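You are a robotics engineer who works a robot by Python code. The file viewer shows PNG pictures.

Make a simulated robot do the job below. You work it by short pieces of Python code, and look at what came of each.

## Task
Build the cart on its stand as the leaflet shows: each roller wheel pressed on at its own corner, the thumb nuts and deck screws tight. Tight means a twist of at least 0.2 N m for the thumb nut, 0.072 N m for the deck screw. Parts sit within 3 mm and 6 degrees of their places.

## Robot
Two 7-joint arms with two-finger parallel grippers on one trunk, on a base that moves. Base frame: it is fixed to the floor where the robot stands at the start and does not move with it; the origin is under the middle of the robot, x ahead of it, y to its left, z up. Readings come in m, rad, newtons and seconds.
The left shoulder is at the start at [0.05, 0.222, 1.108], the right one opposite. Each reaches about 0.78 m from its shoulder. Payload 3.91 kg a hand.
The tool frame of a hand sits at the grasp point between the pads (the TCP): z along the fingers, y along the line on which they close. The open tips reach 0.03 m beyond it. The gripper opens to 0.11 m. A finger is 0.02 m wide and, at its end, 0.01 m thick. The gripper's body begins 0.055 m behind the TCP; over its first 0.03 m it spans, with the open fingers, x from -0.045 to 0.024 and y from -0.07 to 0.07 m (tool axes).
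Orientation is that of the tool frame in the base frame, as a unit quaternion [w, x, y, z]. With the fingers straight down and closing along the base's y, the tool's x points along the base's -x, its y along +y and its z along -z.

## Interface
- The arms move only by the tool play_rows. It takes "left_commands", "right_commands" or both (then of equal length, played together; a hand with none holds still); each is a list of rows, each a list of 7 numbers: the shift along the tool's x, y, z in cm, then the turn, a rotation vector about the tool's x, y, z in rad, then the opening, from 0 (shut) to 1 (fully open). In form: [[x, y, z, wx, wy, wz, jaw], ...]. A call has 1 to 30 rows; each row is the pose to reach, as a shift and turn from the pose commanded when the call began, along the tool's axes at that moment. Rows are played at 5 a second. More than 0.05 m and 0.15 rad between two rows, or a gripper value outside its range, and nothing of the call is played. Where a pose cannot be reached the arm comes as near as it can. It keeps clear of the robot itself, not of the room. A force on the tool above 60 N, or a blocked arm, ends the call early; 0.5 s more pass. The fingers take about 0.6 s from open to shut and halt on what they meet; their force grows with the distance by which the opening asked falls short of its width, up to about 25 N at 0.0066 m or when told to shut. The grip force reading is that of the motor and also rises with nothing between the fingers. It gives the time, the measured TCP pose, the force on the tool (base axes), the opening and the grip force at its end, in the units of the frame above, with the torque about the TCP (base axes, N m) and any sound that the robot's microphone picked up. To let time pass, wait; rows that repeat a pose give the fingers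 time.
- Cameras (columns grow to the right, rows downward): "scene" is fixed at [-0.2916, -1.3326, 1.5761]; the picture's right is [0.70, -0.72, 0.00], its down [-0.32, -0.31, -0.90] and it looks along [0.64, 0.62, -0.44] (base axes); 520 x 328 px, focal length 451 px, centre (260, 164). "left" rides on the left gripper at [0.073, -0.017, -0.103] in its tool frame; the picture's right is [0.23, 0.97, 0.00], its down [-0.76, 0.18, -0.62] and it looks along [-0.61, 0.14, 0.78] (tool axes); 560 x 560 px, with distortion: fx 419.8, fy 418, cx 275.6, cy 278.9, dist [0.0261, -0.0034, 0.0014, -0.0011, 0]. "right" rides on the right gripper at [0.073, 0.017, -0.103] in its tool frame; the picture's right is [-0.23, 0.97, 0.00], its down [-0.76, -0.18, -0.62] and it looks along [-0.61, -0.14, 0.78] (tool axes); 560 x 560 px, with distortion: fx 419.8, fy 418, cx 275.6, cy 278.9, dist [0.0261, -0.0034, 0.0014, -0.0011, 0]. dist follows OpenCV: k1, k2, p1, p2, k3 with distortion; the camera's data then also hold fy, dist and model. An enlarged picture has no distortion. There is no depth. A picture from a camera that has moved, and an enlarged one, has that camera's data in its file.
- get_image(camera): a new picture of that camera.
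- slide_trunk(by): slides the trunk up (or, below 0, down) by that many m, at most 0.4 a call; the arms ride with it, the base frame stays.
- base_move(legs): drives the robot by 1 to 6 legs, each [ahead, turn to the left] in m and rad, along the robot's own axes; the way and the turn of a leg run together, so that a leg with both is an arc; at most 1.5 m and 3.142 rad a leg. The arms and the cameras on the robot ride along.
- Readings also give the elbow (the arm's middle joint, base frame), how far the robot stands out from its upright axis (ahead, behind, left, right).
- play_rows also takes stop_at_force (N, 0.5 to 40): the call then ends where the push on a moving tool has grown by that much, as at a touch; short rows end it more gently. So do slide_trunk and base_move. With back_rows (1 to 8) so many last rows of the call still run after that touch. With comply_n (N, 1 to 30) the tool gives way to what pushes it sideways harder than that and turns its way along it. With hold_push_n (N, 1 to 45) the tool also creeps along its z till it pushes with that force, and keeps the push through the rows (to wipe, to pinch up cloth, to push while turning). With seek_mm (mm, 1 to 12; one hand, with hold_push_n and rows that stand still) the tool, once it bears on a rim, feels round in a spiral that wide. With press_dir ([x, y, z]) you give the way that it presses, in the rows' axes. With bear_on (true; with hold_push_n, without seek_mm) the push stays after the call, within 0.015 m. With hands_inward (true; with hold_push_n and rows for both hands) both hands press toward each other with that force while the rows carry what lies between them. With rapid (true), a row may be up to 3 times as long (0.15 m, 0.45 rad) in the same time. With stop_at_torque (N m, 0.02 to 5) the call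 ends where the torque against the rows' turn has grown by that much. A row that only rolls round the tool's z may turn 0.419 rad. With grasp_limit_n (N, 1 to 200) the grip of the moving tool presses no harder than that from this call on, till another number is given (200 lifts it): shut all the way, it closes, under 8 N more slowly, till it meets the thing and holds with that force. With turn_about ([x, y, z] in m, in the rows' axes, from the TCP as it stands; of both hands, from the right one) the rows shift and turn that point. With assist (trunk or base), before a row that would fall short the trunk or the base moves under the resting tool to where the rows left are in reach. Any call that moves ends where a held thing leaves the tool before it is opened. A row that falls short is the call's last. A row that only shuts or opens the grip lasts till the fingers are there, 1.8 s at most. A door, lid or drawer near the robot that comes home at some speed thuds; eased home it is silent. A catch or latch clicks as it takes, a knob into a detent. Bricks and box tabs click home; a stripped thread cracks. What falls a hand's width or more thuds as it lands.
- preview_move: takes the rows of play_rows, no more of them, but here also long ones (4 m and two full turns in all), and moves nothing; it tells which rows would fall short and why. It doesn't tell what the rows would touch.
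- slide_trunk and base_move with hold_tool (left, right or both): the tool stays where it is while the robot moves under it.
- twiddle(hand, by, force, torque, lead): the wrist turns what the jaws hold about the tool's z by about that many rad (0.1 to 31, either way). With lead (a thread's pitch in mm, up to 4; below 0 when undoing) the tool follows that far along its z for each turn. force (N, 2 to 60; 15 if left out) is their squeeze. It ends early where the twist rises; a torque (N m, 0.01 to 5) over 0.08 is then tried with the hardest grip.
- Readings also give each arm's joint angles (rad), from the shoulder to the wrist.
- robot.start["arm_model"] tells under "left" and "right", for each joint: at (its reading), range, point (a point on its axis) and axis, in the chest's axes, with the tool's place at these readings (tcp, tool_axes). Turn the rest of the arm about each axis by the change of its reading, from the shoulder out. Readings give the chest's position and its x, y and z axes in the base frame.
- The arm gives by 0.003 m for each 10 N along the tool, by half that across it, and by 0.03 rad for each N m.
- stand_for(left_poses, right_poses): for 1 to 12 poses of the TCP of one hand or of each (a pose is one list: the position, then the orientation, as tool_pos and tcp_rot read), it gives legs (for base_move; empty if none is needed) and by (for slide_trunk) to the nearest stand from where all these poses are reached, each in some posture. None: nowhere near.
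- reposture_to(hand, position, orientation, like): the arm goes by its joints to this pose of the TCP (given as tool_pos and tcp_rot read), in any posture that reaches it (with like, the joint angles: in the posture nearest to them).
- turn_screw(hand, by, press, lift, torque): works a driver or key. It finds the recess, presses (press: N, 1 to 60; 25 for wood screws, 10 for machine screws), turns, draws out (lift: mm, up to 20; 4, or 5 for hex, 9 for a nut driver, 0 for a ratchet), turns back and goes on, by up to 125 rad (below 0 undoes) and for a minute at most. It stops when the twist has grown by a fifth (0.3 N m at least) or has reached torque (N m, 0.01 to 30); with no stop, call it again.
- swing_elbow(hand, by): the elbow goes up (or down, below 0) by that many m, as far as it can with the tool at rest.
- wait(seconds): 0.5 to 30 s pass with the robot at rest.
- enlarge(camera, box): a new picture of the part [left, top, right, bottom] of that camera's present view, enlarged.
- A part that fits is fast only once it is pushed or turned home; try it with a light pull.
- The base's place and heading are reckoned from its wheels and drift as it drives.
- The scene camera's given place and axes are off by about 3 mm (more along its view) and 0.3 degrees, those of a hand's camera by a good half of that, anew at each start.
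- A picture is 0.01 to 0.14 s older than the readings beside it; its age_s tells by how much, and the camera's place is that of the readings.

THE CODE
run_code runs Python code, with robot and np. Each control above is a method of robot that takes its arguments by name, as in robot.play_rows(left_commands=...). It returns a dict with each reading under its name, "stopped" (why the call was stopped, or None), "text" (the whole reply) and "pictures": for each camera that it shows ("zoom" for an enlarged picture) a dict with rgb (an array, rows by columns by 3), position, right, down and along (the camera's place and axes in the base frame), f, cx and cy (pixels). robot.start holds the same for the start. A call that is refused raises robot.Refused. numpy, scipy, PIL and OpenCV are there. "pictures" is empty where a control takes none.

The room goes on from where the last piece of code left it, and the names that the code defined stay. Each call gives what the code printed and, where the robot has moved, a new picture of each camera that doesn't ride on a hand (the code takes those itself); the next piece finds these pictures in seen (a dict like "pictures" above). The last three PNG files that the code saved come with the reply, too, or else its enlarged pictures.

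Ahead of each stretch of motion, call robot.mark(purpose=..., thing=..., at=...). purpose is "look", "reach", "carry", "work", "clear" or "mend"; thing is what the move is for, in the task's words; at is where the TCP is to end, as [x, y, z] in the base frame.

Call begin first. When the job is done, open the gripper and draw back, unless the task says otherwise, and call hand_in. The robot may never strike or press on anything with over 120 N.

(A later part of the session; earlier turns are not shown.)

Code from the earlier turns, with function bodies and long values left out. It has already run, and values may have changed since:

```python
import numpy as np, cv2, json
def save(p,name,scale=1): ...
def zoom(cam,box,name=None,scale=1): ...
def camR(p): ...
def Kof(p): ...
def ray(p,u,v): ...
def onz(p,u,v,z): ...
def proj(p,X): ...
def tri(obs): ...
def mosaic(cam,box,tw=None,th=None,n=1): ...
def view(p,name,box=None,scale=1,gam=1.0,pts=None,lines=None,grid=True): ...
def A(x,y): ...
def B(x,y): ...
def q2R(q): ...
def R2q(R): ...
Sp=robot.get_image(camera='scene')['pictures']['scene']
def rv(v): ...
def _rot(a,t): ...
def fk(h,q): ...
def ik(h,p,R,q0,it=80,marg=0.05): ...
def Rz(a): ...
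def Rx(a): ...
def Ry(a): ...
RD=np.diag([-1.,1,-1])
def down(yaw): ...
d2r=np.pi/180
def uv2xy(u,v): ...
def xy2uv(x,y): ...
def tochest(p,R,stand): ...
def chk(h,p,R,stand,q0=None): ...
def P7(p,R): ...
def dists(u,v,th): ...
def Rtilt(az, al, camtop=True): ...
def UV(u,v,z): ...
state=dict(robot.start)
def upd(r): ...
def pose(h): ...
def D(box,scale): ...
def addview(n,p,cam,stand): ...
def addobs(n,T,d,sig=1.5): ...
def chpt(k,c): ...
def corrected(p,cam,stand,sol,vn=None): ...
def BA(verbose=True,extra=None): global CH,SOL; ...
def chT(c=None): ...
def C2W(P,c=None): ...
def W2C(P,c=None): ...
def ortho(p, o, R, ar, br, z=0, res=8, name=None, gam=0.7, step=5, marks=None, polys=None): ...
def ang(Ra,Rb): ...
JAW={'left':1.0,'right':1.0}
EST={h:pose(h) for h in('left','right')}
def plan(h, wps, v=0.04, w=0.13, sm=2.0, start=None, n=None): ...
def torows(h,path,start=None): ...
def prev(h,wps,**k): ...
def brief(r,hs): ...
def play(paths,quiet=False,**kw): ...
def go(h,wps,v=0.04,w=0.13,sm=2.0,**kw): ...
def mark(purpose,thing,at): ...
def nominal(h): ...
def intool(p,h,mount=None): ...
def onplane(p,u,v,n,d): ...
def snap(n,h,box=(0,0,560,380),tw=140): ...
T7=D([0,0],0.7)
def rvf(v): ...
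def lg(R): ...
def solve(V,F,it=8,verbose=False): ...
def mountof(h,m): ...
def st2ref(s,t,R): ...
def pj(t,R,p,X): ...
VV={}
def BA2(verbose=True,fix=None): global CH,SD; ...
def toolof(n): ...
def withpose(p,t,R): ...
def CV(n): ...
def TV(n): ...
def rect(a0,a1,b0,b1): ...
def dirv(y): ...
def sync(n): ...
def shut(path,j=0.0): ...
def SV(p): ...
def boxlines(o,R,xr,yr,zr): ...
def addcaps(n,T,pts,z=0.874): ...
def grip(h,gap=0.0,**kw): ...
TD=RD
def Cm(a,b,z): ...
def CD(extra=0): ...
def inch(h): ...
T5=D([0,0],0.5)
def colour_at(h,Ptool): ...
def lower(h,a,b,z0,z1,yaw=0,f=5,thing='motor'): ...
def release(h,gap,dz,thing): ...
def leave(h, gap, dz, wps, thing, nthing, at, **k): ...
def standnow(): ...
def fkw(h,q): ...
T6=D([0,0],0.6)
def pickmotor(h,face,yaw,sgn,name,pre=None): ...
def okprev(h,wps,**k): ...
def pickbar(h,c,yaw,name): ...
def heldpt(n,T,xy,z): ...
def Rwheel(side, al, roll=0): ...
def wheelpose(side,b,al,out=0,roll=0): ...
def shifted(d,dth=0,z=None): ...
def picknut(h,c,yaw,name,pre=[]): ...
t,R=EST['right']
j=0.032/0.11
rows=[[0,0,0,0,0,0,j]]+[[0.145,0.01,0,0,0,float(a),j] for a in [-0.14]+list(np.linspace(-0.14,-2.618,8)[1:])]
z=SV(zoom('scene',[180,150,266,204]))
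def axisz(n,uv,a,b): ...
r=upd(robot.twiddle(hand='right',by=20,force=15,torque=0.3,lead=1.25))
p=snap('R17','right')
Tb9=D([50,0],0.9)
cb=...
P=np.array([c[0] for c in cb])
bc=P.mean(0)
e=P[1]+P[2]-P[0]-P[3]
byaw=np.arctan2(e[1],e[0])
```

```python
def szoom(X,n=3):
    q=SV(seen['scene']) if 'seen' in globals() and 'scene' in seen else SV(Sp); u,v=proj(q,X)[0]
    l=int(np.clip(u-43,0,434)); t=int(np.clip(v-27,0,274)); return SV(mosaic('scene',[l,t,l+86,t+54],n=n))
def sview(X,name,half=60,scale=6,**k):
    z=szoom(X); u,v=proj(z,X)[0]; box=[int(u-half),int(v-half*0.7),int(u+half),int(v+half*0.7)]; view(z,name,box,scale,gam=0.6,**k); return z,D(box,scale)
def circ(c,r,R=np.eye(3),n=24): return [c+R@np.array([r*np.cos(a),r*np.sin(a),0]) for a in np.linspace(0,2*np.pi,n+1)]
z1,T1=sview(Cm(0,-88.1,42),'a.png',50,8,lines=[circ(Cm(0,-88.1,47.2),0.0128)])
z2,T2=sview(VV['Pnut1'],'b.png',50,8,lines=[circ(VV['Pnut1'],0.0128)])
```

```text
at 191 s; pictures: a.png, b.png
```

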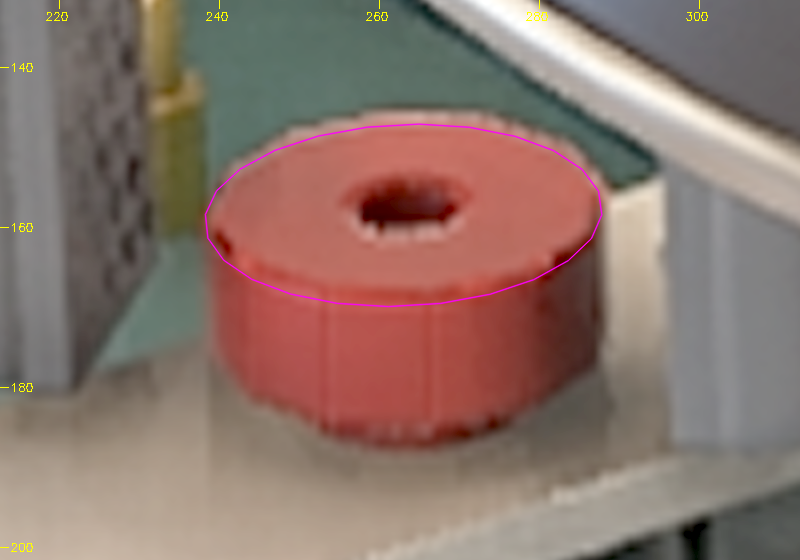

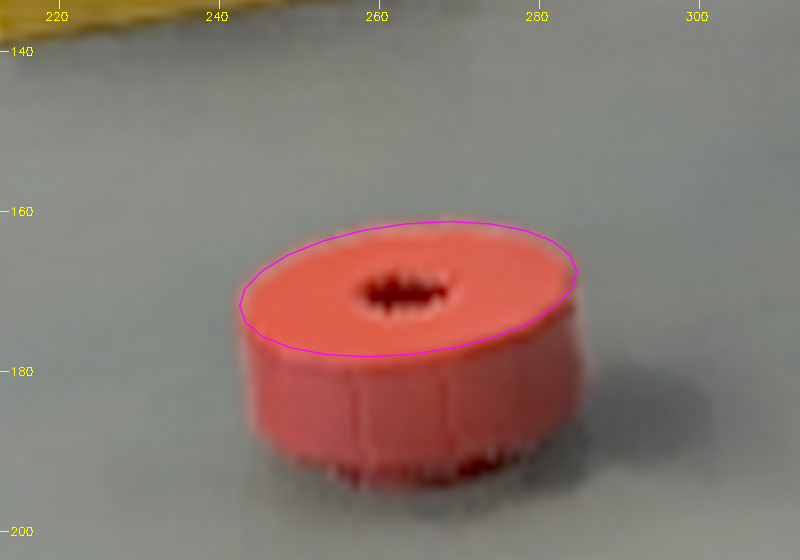

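```python
ZT=0.8496
gbat=bc.copy(); gbat[2]=ZT+0.046
wps=[(np.r_[0.45,-0.47,1.0],down(-2.0),0.054),(gbat+[0.005,0.005,0.08],down(byaw-np.pi)),(gbat+[0,0,0.05],None,None,0.025)]
JAW['right']=0.038/0.11
if okprev('right',[(EST['right'][0]+[0,0,0.055],None)]+wps+[(gbat,None)]):
    mark('reach','battery',gbat)
    r=go('right',[(EST['right'][0]+[0,0,0.055],None,None,0.03)]+wps)
    p=snap('R18','right'); view(p,'a.png',gam=0.75,scale=0.5)
ortho(CV('L21'),VV['Pnut1'],Rz(0.3),(-18,18),(-18,18),res=12,name='b.png',marks=[(0,0,12.9)]);
```

```text
14 rows: every row is in reach
right err mm [ 0.4 -0.9  0.4] mrad [ 2.8 -0.   3.6]
t=194.2 right pos [0.391, -0.5622, 0.946] gap 0.0544 grip 0.1 F [-0.4, 0.3, -1.0] T [-0.01, 0.0, 0.0] q [0.98, 1.44, -1.36, 2.29, -1.88, 1.34, -0.99]
  >> right joints allow a turn about the tool's z of: [4.014, -1.92]
R18 mount [  72.8   17.5 -102.9] [-0.1 -0.3  0.3]
at 194 s; pictures: scene, a.png, b.png
```

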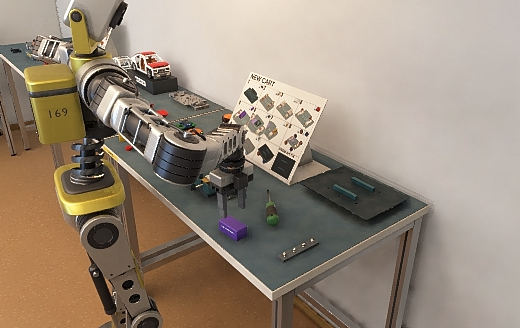

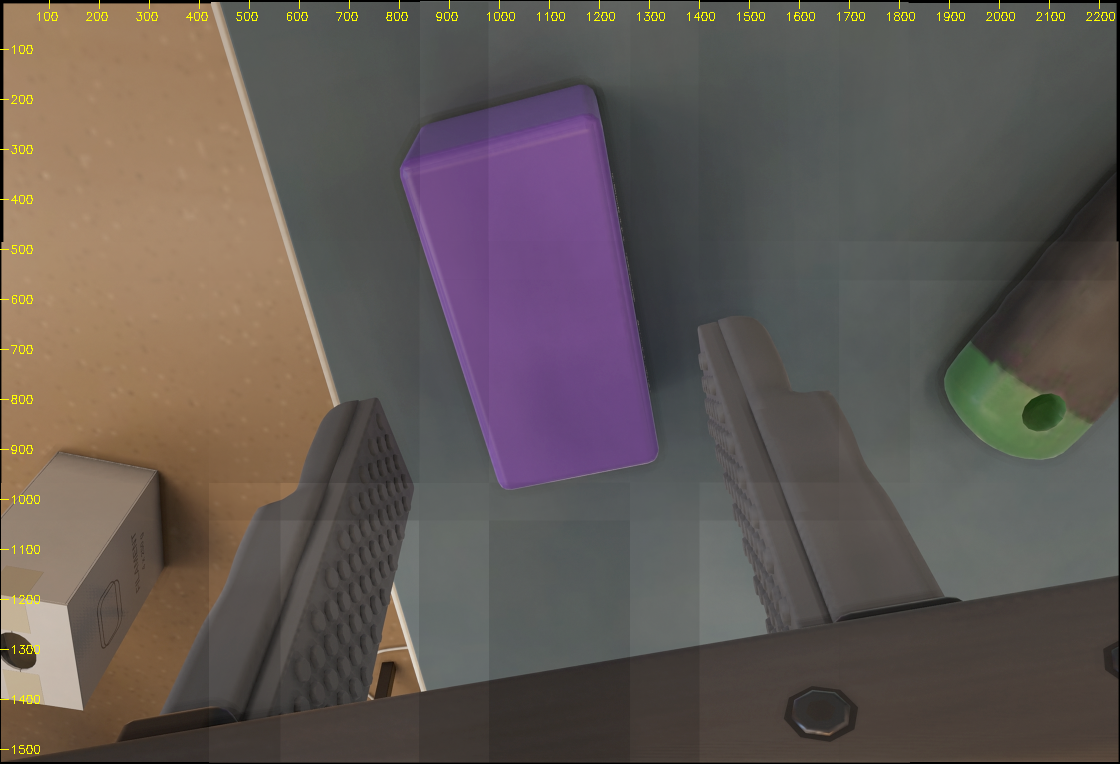

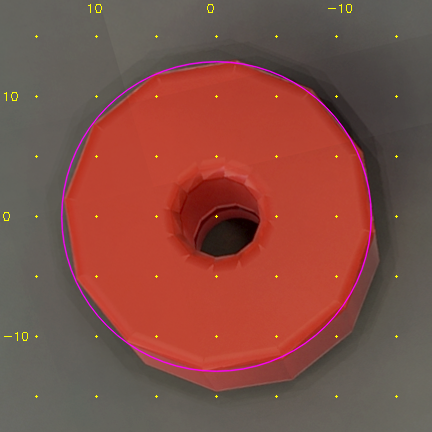

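```python
sync('L21')
g=VV['Pnut1'].copy(); g[2]=VV['Pnut1'][2]-0.0138+0.0335; mark('reach','thumb nut',g)
r=go('left',[(g+[0.003,0.001,0.014],down(0.44),None,0.015),(g,None,None,0.01)])
def redcentre(n,z0):
    # centre of the nut's top face by its bore's symmetric rim, shown for checking
    ortho(TV(n),np.zeros(3),TD,(-20,18),(-20,20),z=-z0,res=12,name='b.png',marks=[(0,0,12.9),(0,0,4.3)])
snap('L22','left',(210,120,350,260),140); redcentre('L22',19.7)
```

```text
left err mm [-0.  -0.3  0.6] mrad [ 1.5  2.4 -2.4]
t=195.8 left pos [0.4723, 0.1185, 0.8839] gap 0.0411 grip 0.1 F [0.7, 0.7, -0.3] T [0.0, -0.01, 0.0] q [1.37, 1.83, -2.24, 2.41, -2.26, 1.0, -1.62]
  >> left joints allow a turn about the tool's z of: [1.396, -4.712]
L22 mount [  71.   -16.9 -104. ] [-3.4 -0.1 -0.8]
at 196 s; pictures: scene, b.png
```

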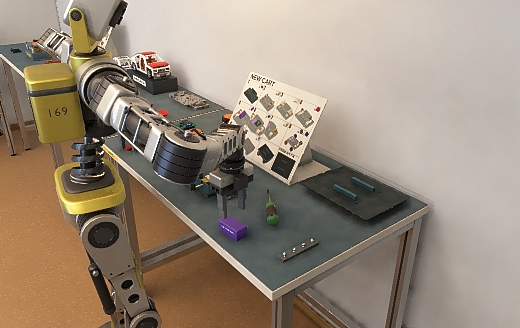

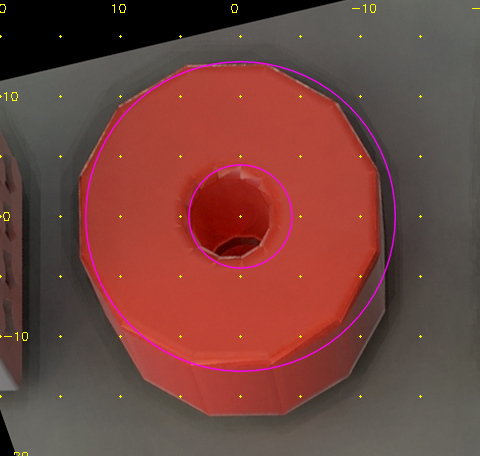

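```python
r=grip('left',0,grasp_limit_n=15)
if 0.022<state['left_finger_gap']<0.028:
    p0=EST['left'][0]
    wps=[(p0+[0.003,0.001,0.014],None,None,0.015),(p0+[0.026,0.002,0.04],None,None,0.03),([0.54,0.08,0.955],down(0.7)),([0.572,-0.05,0.99],down(1.2)),(Cm(5,100,110),CD(np.pi/2)),(Cm(0,88,102),CD(np.pi/2)),(Cm(0,88,88),None,None,0.02)]
    if okprev('left',wps):
        mark('carry','thumb nut',Cm(0,88,72)); r=go('left',wps)
        p=snap('L23','left'); view(p,'c.png',gam=0.7,scale=0.7)
```

```text
left err mm [-0.  -0.3  0.7] mrad [ 1.5  2.4 -0.5]
t=196.7 left pos [0.4723, 0.1185, 0.884] gap 0.0255 grip 14.0 F [-0.3, 0.1, 0.4] T [0.01, 0.01, 0.01] q [1.37, 1.83, -2.24, 2.41, -2.26, 1.0, -1.62]
  >> left joints allow a turn about the tool's z of: [1.396, -4.712]
15 rows: every row is in reach
left err mm [-0.8 -1.5 -0.3] mrad [ 0.2  2.8 -3.5]
t=200.0 left pos [0.5372, -0.1893, 0.9662] gap 0.0253 grip 13.9 F [0.1, 0.4, -0.4] T [0.01, -0.03, 0.01] q [1.48, 0.59, -1.78, 2.15, -1.78, 1.4, 0.19]
  >> left joints allow a turn about the tool's z of: [3.142, -2.793]
L23 mount [  70.9  -18.8 -103.9] [ 0.5  0.6 -0.9]
at 200 s; pictures: scene, c.png
```

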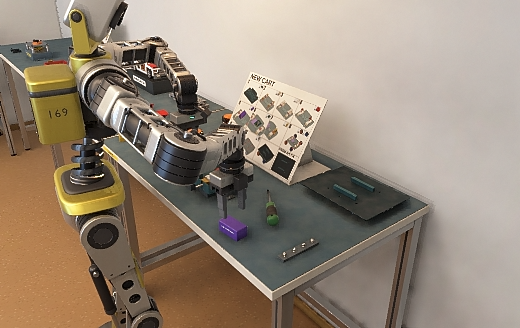

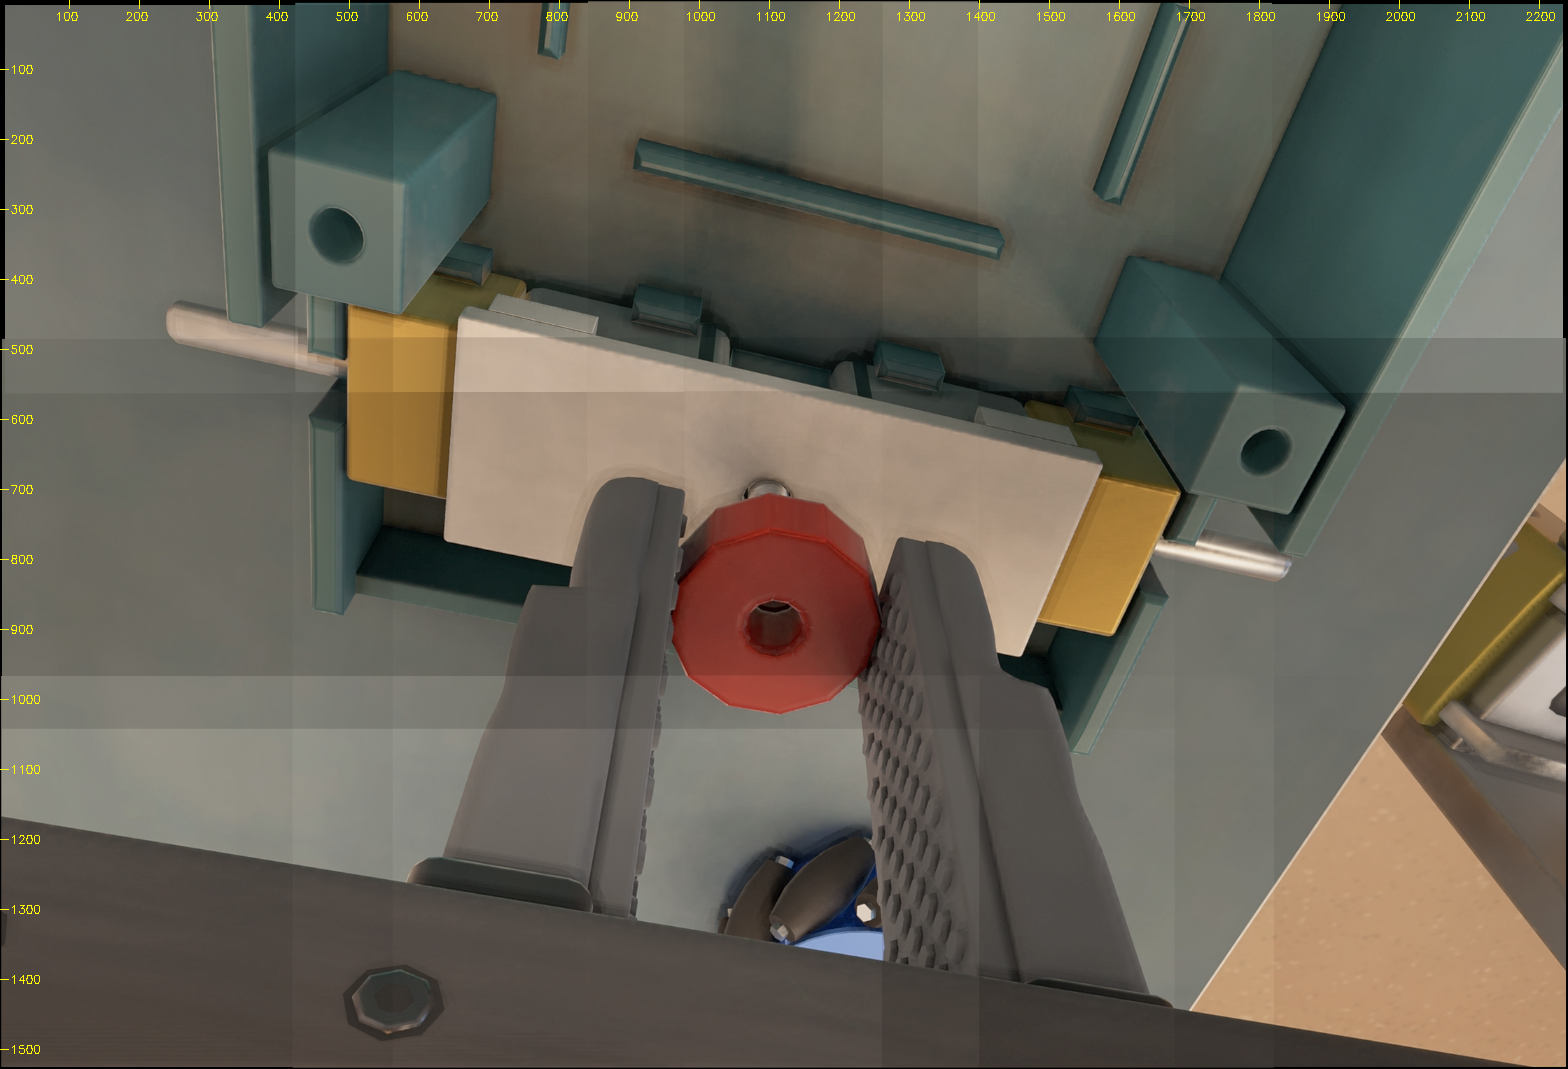

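```python
addobs('L23',T7,dict(postFL=(337,235),postNL=(1266,451)),1.8); addcaps('L23',T7,[(865,913),(781,932)]); BA2(0); sync('L23'); inch('left')
hx=heldpt('L23',T7,(775,628),19.8); print(hx)
off=Rz(np.pi/2)@RD@np.array([hx[0],hx[1],0])
r=lower('left',0-off[0],88.1-off[1],82,68,yaw=np.pi/2,f=3,thing='thumb nut')
zc=W2C(EST['left'][0])[2]*1000
if zc<77.5:
    mark('work','thumb nut',Cm(0,88,67))
    rows=[[0,0,0,0,0,float(a),0] for a in [0.1,0.35]+list(np.arange(0.7,2.5,0.35))+[2.62]]
    r=upd(robot.play_rows(left_commands=rows,turn_about=[hx[0]/1000,hx[1]/1000,0.03],hold_push_n=3,stop_at_torque=0.15)); brief(r,['left']); EST['left']=pose('left'); inch('left')
p=snap('L24','left'); view(p,'a.png',gam=0.7,scale=0.6)
```

```text
tool in chassis [-0.54 87.29 88.5 ] rot deg [ 0.15  0.18 89.81]
[-0.6561  0.0379 19.8   ]
left err mm [-0.1 -0.1  3.7] mrad [ 6.8 -4.7  5.1]
STOPPED stopped in row 6 (left hand): the force on the tool changed by as much as was asked; the commanded pose now lies on the row's line, as far along as the tool got
t=201.8 left pos [0.5379, -0.1885, 0.95] gap 0.0253 grip 13.5 F [0.9, -0.1, 0.3] T [0.02, 0.01, 0.02] q [1.44, 0.58, -1.8, 2.13, -1.83, 1.38, 0.2]
  >> left joints allow a turn about the tool's z of: [3.142, -2.967] | stopped in row 6 (left hand): the force on the tool changed by as much as was asked; the commanded pose now lies on the row's line, as far along as the tool got
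tool in chassis [-0.07 87.33 71.73] rot deg [ 0.16 -0.5  90.29]
t=203.9 left pos [0.5371, -0.1872, 0.9501] gap 0.0253 grip 14.1 F [0.2, -0.4, 2.7] T [0.08, -0.03, 0.01] q [1.58, 0.56, -1.95, 2.14, -1.77, 1.25, -2.4]
  >> left joints allow a turn about the tool's z of: [0.524, -5.76]
tool in chassis [-1.03 88.52 71.83] rot deg [  0.12   0.01 -60.31]
L24 mount [  72.   -14.7 -102.7] [ 0.1  0.4 -1.1]
at 204 s; pictures: scene, a.png
```

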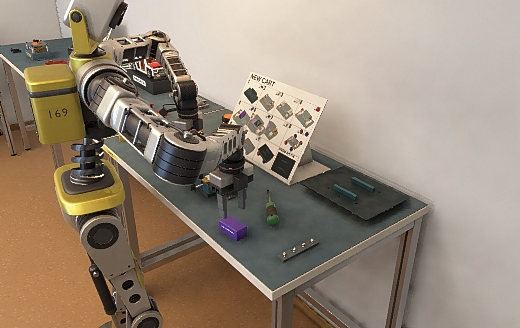

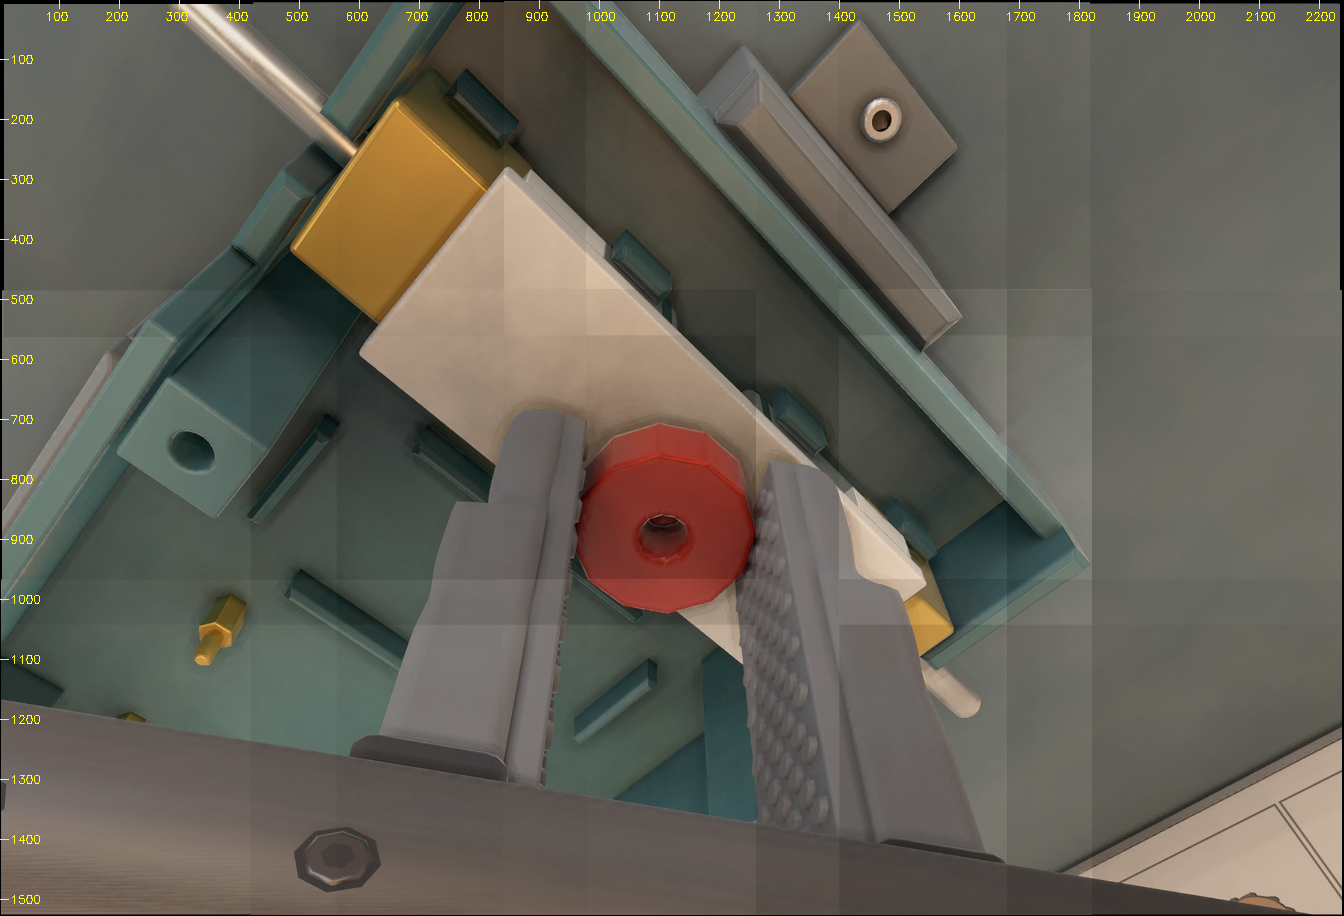

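```python
addobs('L24',T6,dict(postNL=(191,451),brassNL=(203,659),sscrL=(882,120)),2); BA2(0); sync('L24'); inch('left'); print(axisz('L24',T6(664,538),0,88.1))
j=0.033/0.11
rows=[[0,0,0,0,0,0,j]]+[[-0.06,0.0,0,0,0,float(a),j] for a in [-0.14]+list(np.linspace(-0.14,-3.665,11)[1:])]
r=upd(robot.play_rows(left_commands=rows)); JAW['left']=j
r=upd(robot.twiddle(hand='left',by=31,force=15,torque=0.3,lead=1.25)); brief(r,['left']); EST['left']=pose('left'); inch('left')
p=snap('L25','left'); view(p,'a.png',gam=0.7,scale=0.6); print(state['left_elbow'])
```

```text
tool in chassis [ 0.2  88.69 71.73] rot deg [  0.05   0.04 -60.02]
[ 0.31 88.4  52.44]
t=281.6 left pos [0.5396, -0.1878, 0.945] gap 0.0387 grip 0.1 F [-0.5, 0.5, -0.3] T [0.0, 0.0, 0.03] q [1.31, 0.62, -1.67, 2.13, -1.89, 1.46, -2.65]
  >> fingers rolled: 22.689 | strokes: 9
tool in chassis [ 1.49 88.2  66.84] rot deg [ -0.72  -0.29 -70.71]
L25 mount [  73.4  -16.5 -103.9] [1.5 3.5 0.6]
[0.5991, 0.0947, 1.1708]
at 282 s; pictures: scene, a.png
```

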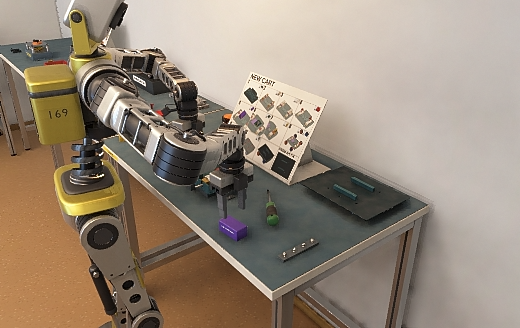

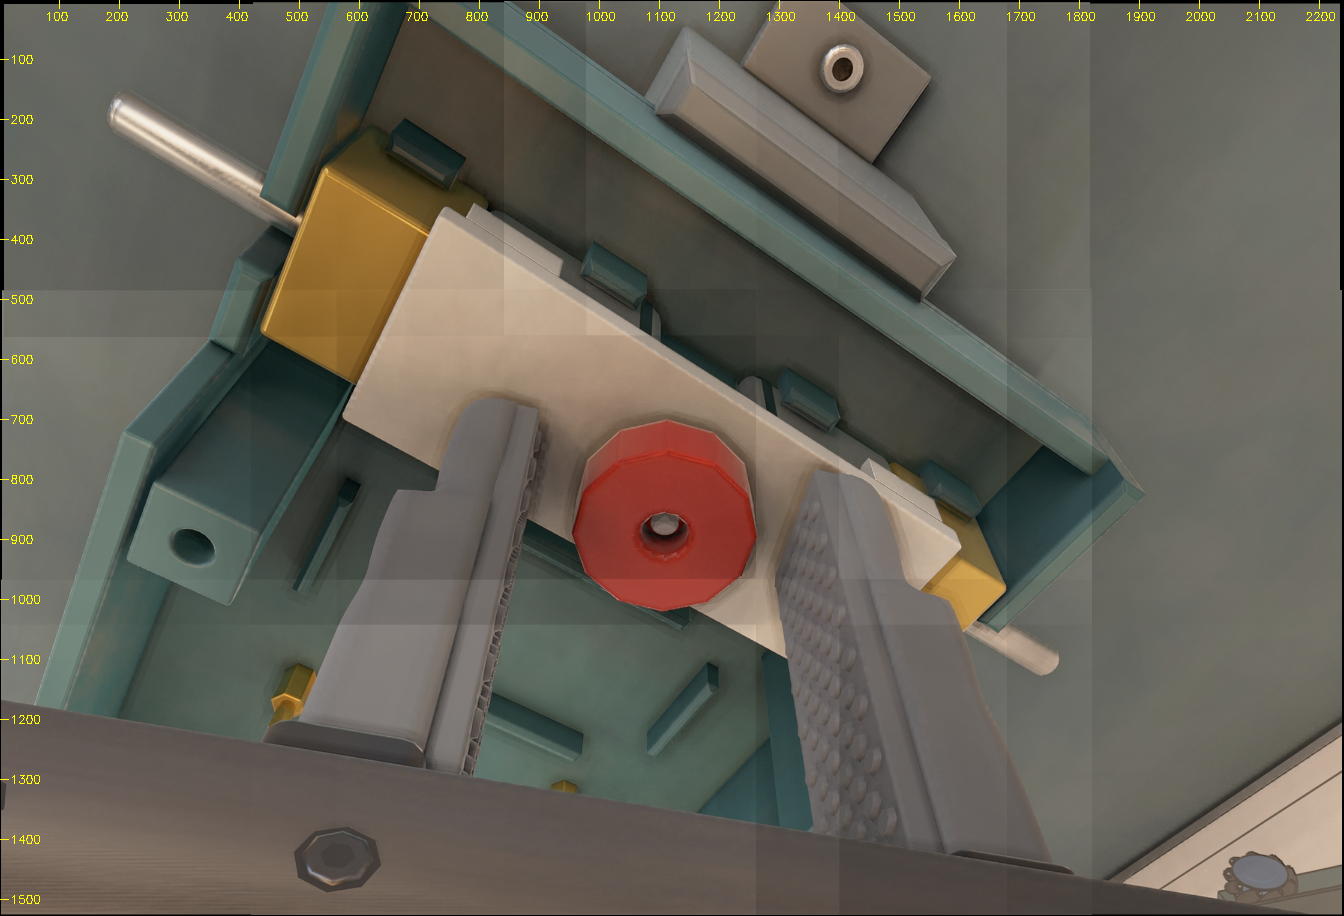

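```python
r=upd(robot.twiddle(hand='left',by=8,force=15,torque=0.3,lead=1.25)); brief(r,['left']); EST['left']=pose('left'); inch('left')
p=snap('L26','left'); view(p,'a.png',gam=0.7,scale=0.6)
```

```text
t=321.1 left pos [0.5394, -0.1869, 0.9447] gap 0.0379 grip 0.1 F [-1.6, 0.1, -0.6] T [-0.02, -0.01, -0.02] q [1.16, 0.62, -1.52, 2.13, -1.95, 1.58, -1.27]
  >> fingers rolled: 7.994 | strokes: 4
tool in chassis [ 1.18 89.06 66.54] rot deg [-0.48  0.31 11.05]
L26 mount [  70.9  -17.7 -104.8] [ 1.1 -0.3 -1.1]
at 321 s; pictures: scene, a.png
```

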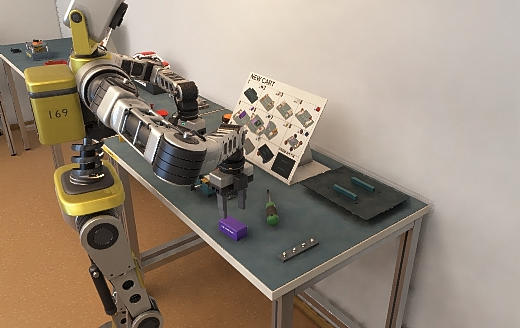

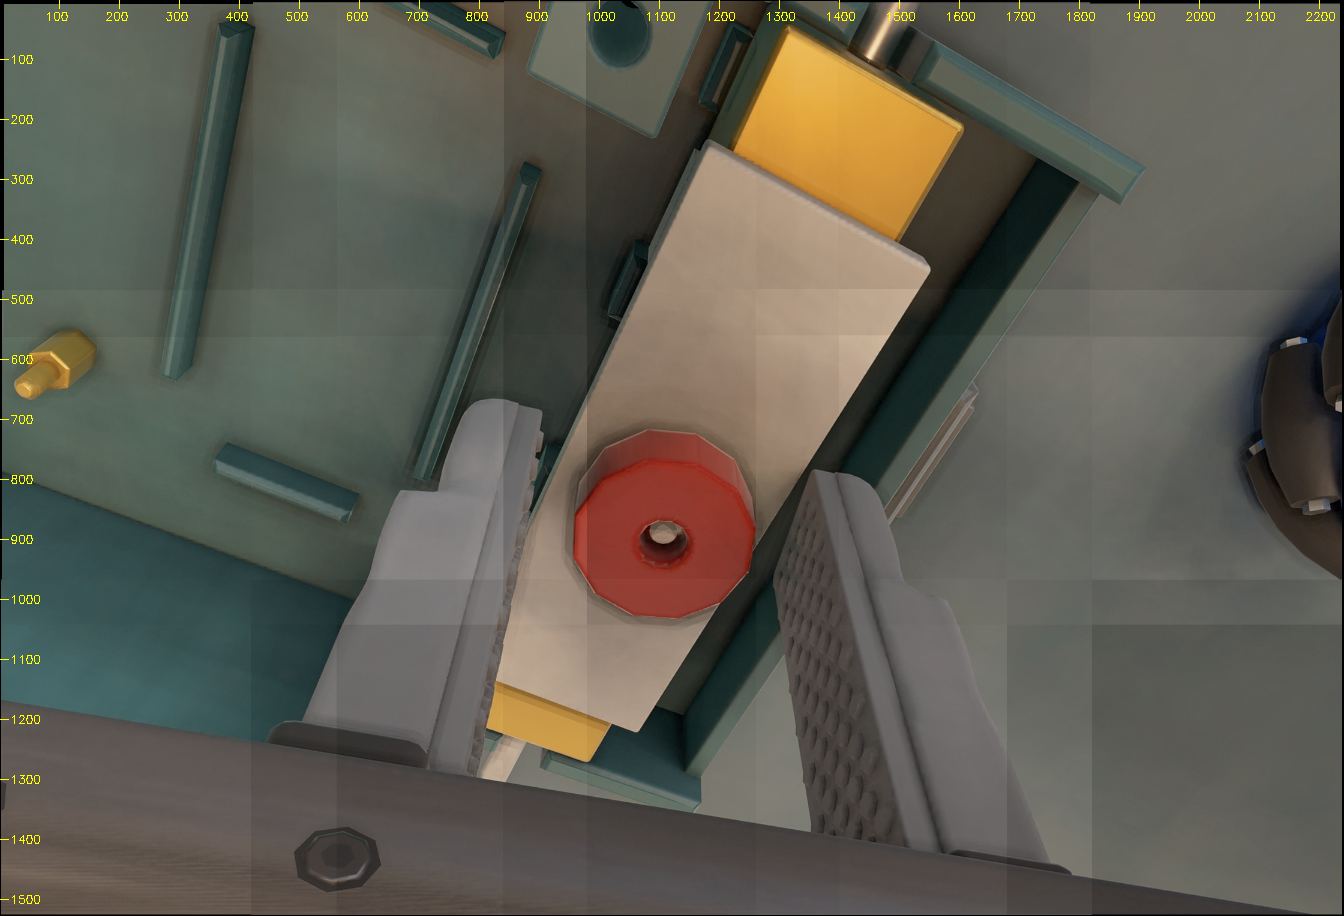

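```python
addobs('L26',T6,dict(postNL=(619,35),brassFL=(25,390)),2); addcaps('L26',T6,[(1317,505)]); BA2(0); sync('L26'); inch('left'); print(axisz('L26',T6(663,544),0,88.1))
mark('work','thumb nut',Cm(0,88,67))
r=grip('left',0,grasp_limit_n=200)
rows=[[0,0,0,0,0,float(a),0] for a in np.arange(1,21)*0.04]
r=upd(robot.play_rows(left_commands=rows,stop_at_torque=0.3)); brief(r,['left']); EST['left']=pose('left'); inch('left')
```

```text
tool in chassis [ 0.13 87.9  65.97] rot deg [-0.45  0.29 11.19]
[ 0.24 87.55 48.62]
left err mm [1.1 1.1 0.5] mrad [-0.5  0.5 -2. ]
t=321.8 left pos [0.5394, -0.1868, 0.9447] gap 0.0247 grip 25.5 F [0.2, -0.1, -0.2] T [0.01, -0.02, 0.01] q [1.16, 0.62, -1.52, 2.13, -1.95, 1.58, -1.27]
  >> left joints allow a turn about the tool's z of: [1.745, -4.538]
t=324.1 left pos [0.5392, -0.1867, 0.9446] gap 0.023 grip 24.7 F [-0.7, 0.9, 0.5] T [-0.11, 0.1, -0.21] q [1.19, 0.62, -1.54, 2.13, -1.93, 1.56, -1.51]
  >> left joints allow a turn about the tool's z of: [1.571, -4.712] | stopped in row 8 (left hand): the torque grew by the amount asked; the commanded pose is now the measured one
tool in chassis [ 0.88 89.21 66.36] rot deg [-0.6   0.42 -2.81]
at 324 s; pictures: scene
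```

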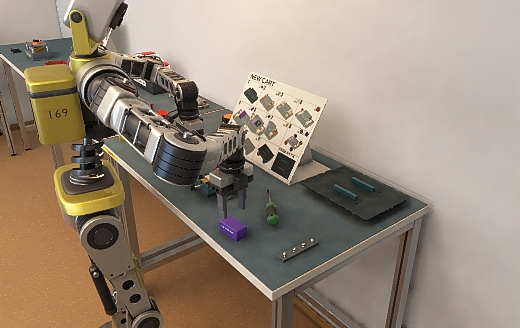

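```python
snap('L27','left',(210,120,350,260),140); ortho(TV('L27'),np.zeros(3),TD,(-20,18),(-20,20),z=-18.5,res=10,name='a.png')
ortho(TV('L26'),np.zeros(3),TD,(-20,18),(-20,20),z=-18.5,res=10,name='b.png')
for i in range(4):
    r=upd(robot.play_rows(left_commands=[[0,0,0,0,0,0.02,0],[0,0,0,0,0,0.04,0]])); print(r['left_torque'],r['left_ft_force'],r['left_finger_gap'],r['left_joint angles'][6],r['stopped'])
    if abs(r['left_torque'][2])>0.27: break
EST['left']=pose('left'); inch('left')
snap('L28','left',(210,120,350,260),140); ortho(TV('L28'),np.zeros(3),TD,(-20,18),(-20,20),z=-18.5,res=10,name='c.png');
```

```text
L27 mount [  71.7  -17.2 -105. ] [4.4 0.3 1. ]
[0.01, -0.01, 0.38] [-0.2, -0.8, -0.5] 0.023 -1.524 None
tool in chassis [ 1.27 89.26 66.36] rot deg [-0.49  0.54 -3.73]
L28 mount [  71.8  -17.3 -103.4] [-0.4 -0.2 -0.6]
at 325 s; pictures: scene, a.png, b.png, c.png
```

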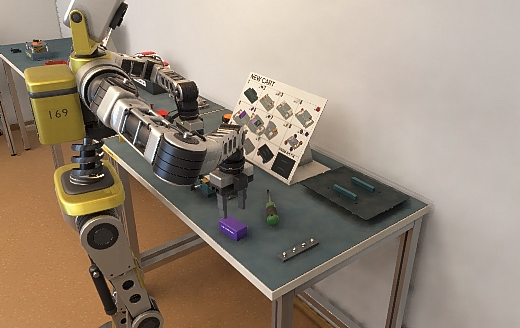

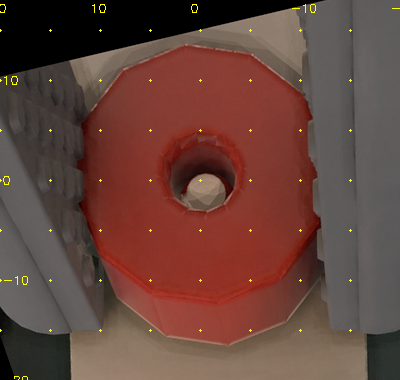

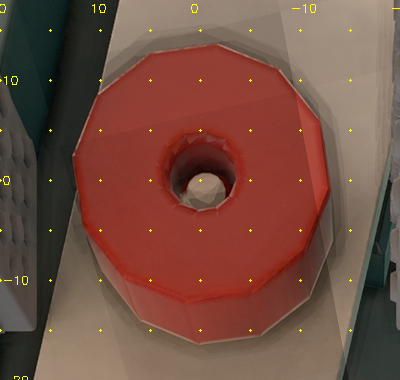

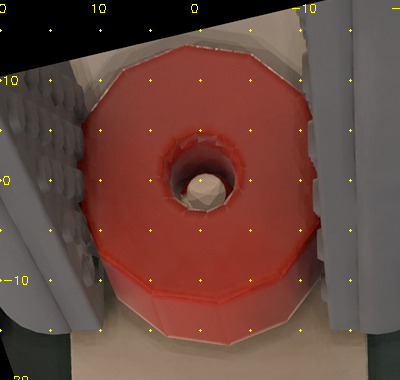

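```python
Pb=np.array([VV['Pbh%d'%i] for i in (1,2,3,4)]); bdc=Pb.mean(0); e=Pb[2]+Pb[3]-Pb[0]-Pb[1]; bdyaw=np.arctan2(e[1],e[0]); print(bdc,bdyaw/d2r,np.linalg.norm(e)/2)
gbd=bdc+[0,0,0.024]
wps=[(np.r_[0.63,-0.05,1.0],down(0.5),0.07),(gbd+[-0.01,-0.015,0.075],down(bdyaw+np.pi/2),0.088),(gbd+[0,0,0.045],None,None,0.025)]
if okprev('left',[(EST['left'][0]+[0,0,0.055],None)]+wps+[(gbd,None)]):
    r=leave('left',0.036,0.055,wps,'thumb nut','board',gbd)
    p=snap('L29','left'); view(p,'a.png',gam=0.75,scale=0.6)
addobs('R18',T5,dict(dhole=(1044,412)),2.5); BA2(0); sync('R18')
ortho(CV('R18'),bc,Rz(byaw),(-50,50),(-30,30),res=6,name='b.png',polys=[rect(-37.5,37.5,-19,19)]);
```

```text
[0.7639 0.1485 0.8631] -7.35755651212983 0.06313296572191555
19 rows: every row is in reach
left err mm [ 4.8 -4.9  0.8] mrad [  1.3  -1.5 -16. ]
t=329.8 left pos [0.7687, 0.1436, 0.9329] gap 0.0875 grip 0.0 F [0.2, -0.5, -0.1] T [0.01, 0.03, 0.02] q [1.11, 1.22, -1.34, 1.36, -1.68, 1.34, -1.27]
  >> left joints allow a turn about the tool's z of: [1.745, -4.189]
L29 mount [  73.6  -18.4 -104.1] [3.6 0.3 1.9]
at 330 s; pictures: scene, a.png, b.png
```

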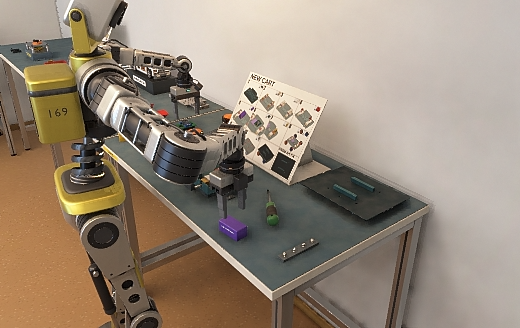

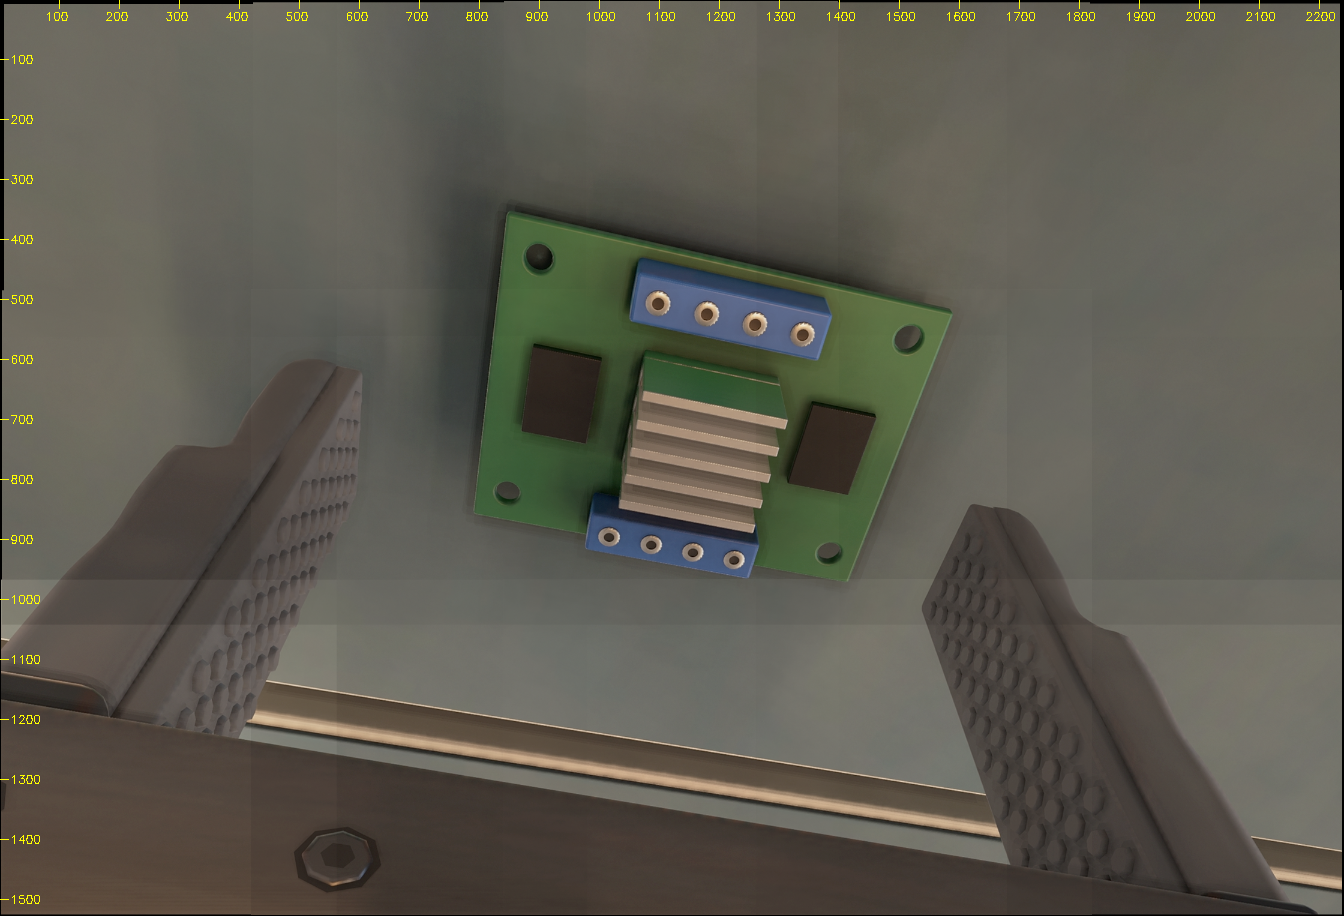

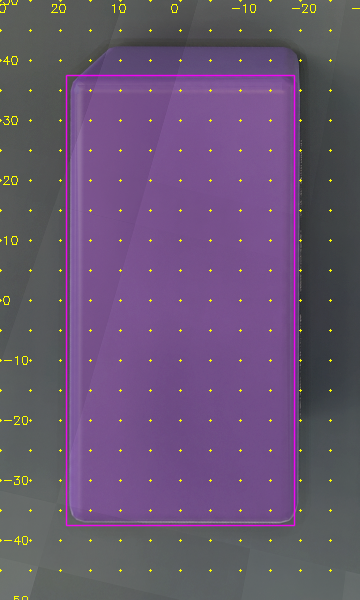

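```python
g=bc+Rz(byaw)@[0.0002,-0.0004,0]; g[2]=ZT+0.047; mark('reach','battery',g)
go('right',[(g,down(byaw-np.pi),None,0.025)],quiet=True)
cc=colour_at('right',[0.01,0,0.0146]); print(cc)
if cc[2]>1.4*cc[1]:
    grip('right',0,grasp_limit_n=18)
    snap('R19','right',(140,0,420,340),140); ortho(TV('R19'),np.zeros(3),TD,(-50,45),(-28,28),z=-14.6,res=5,name='b.png',polys=[rect(-37.5,37.5,-19,19)])
    if 0.034<state['right_finger_gap']<0.041:
        p0=EST['right'][0]
        wps=[(p0+[0,0.005,0.06],None,None,0.03),(np.r_[0.44,-0.47,1.0],down(-1.1)),(Cm(-5,0,126),CD()),(Cm(0,32,118),CD()),(Cm(0,32,88),CD(),None,0.02)]
        if okprev('right',wps):
            mark('carry','battery',Cm(0,32,50)); r=go('right',wps)
            p=snap('R20','right'); view(p,'c.png',gam=0.7,scale=0.7)
```

```text
[ 82.449   48.3061 103.6327]
right err mm [-0.1  1.2  0.9] mrad [2.8 2.8 0.8]
t=332.4 right pos [0.3909, -0.5599, 0.8975] gap 0.0386 grip 14.6 F [-0.1, 0.0, -1.0] T [0.02, 0.01, 0.02] q [0.88, 1.37, -1.42, 2.2, -2.01, 1.23, -0.97]
  >> right joints allow a turn about the tool's z of: [4.014, -1.92]
R19 mount [  73.4   16.1 -101.9] [ 1.2 -0.7  0.6]
18 rows: every row is in reach
right err mm [0.2 0.3 1. ] mrad [-4.2 -3.7 -0.7]
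t=336.3 right pos [0.5312, -0.243, 0.9673] gap 0.0386 grip 14.8 F [0.4, 0.5, -0.3] T [0.0, 0.03, 0.02] q [1.24, 0.17, -1.52, 1.83, -1.89, 1.65, -1.68]
  >> right joints allow a turn about the tool's z of: [4.887, -1.396]
R20 mount [  72.4   15.4 -103.5] [1.7 0.3 0. ]
at 336 s; pictures: scene, b.png, c.png
```

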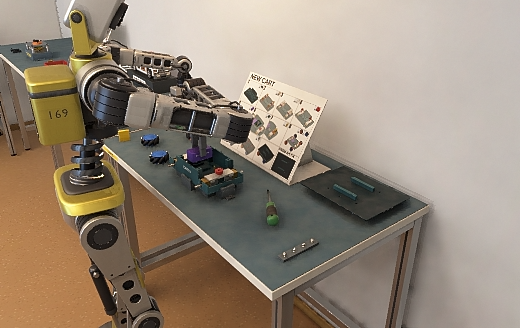

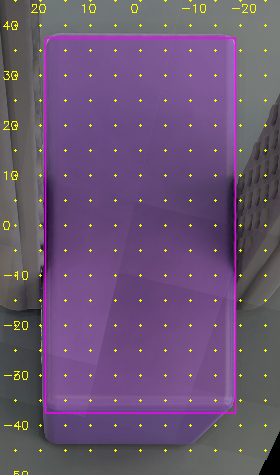

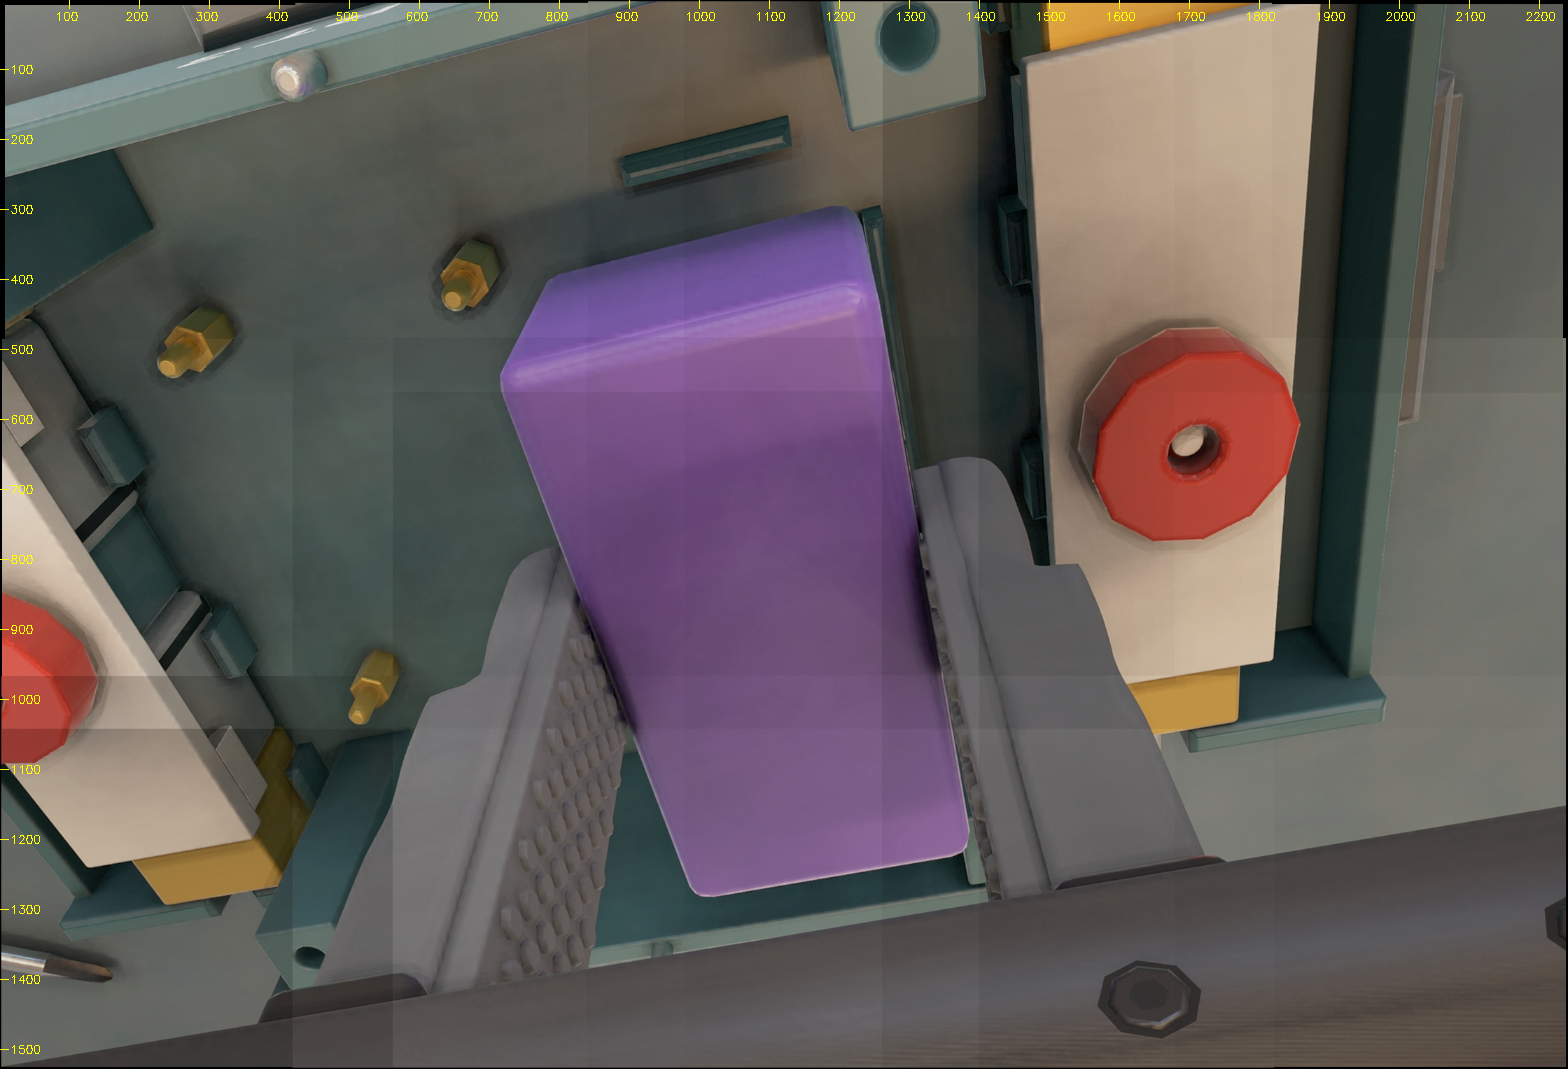

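```python
addobs('R20',T7,dict(pinN=(287,78),postNL=(908,36),brassNL=(453,299),brassNR=(168,366),brassFR=(358,716),studL=(1187,440),postFR=(310,958)),1.8); BA2(1); sync('R20'); inch('right')
print('nutL top',axisz('R20',T7(1196,451),0,88.1))
ortho(CV('L26'),*chT(),(-48,48),(0,64),z=3,res=8,name='a.png',polys=[rect(-37.5,37.5,13,51)]);
```

```text
cost 981.3 factors 351
scene [ 4.75 -0.64  6.27 -4.58 -8.81 -7.22] +- [1.2 1.6 1.7 1.1 0.8 1.1]
ch [ 526.99 -275.05  878.33 -127.86] +- [0.1 0.1 0.4 0.6]
dims [ 54.02  58.27  56.7   88.23  43.98  64.23  63.67  32.03  -6.02 -50.16  20.43  66.04 125.18] +- [0.1 0.1 0.2 0.1 0.2 0.1 0.2 0.  0.1 0.1 0.2 0.1 0.1]
fing [ 9.71 55.78 29.97] +- [0.1 0.1 0.3]
Mleft [-0.83 -0.31 -0.03 -0.51 -0.93 -1.43] +- [0.2 0.2 0.4 1.  0.9 0.7]
Gleft [-0.71  0.02 -0.67  0.58 -0.19 -0.19] +- [0.2 0.2 0.2 0.5 0.5 0.5]
Mright [-2.17  0.47  0.26  1.15 -2.5   3.85] +- [0.2 0.2 0.4 1.2 1.  0.8]
Gright [-0.21 -0.    0.16  0.44 -0.13  0.21] +- [0.2 0.2 0.2 0.6 0.6 0.6]
S0 [ 1.85 12.19 11.53] +- [0.6 0.6 1.2]
S1 [-0.  0. -0.] +- [0. 0. 0.]
big poseL8 [ 3.7 -1.2 -0.9 -0.2 -0.8 -0.3  0.5 -0.3  1.9 -0.   0.   0. ]
big poseR20 [-1.4 -0.2  0.9  0.2  0.5  6.3 -1.3  0.5  0.5 -0.1  0.   6.1]
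big L20:sscrL [-1.4  3.5]
big L20:bh1 [ 81.  -90.4]
big R15:cNR [-1.4 -3.6]
big L24:brassNL [3.1 1.3]
big L26:postNL [-0.9 -6.8]
big L26:brassFL [3.2 2.8]
tool in chassis [-0.88 32.03 89.59] rot deg [-0.2  -0.18  0.71]
nutL top [-0.02 88.13 47.91]
at 336 s; pictures: a.png
```

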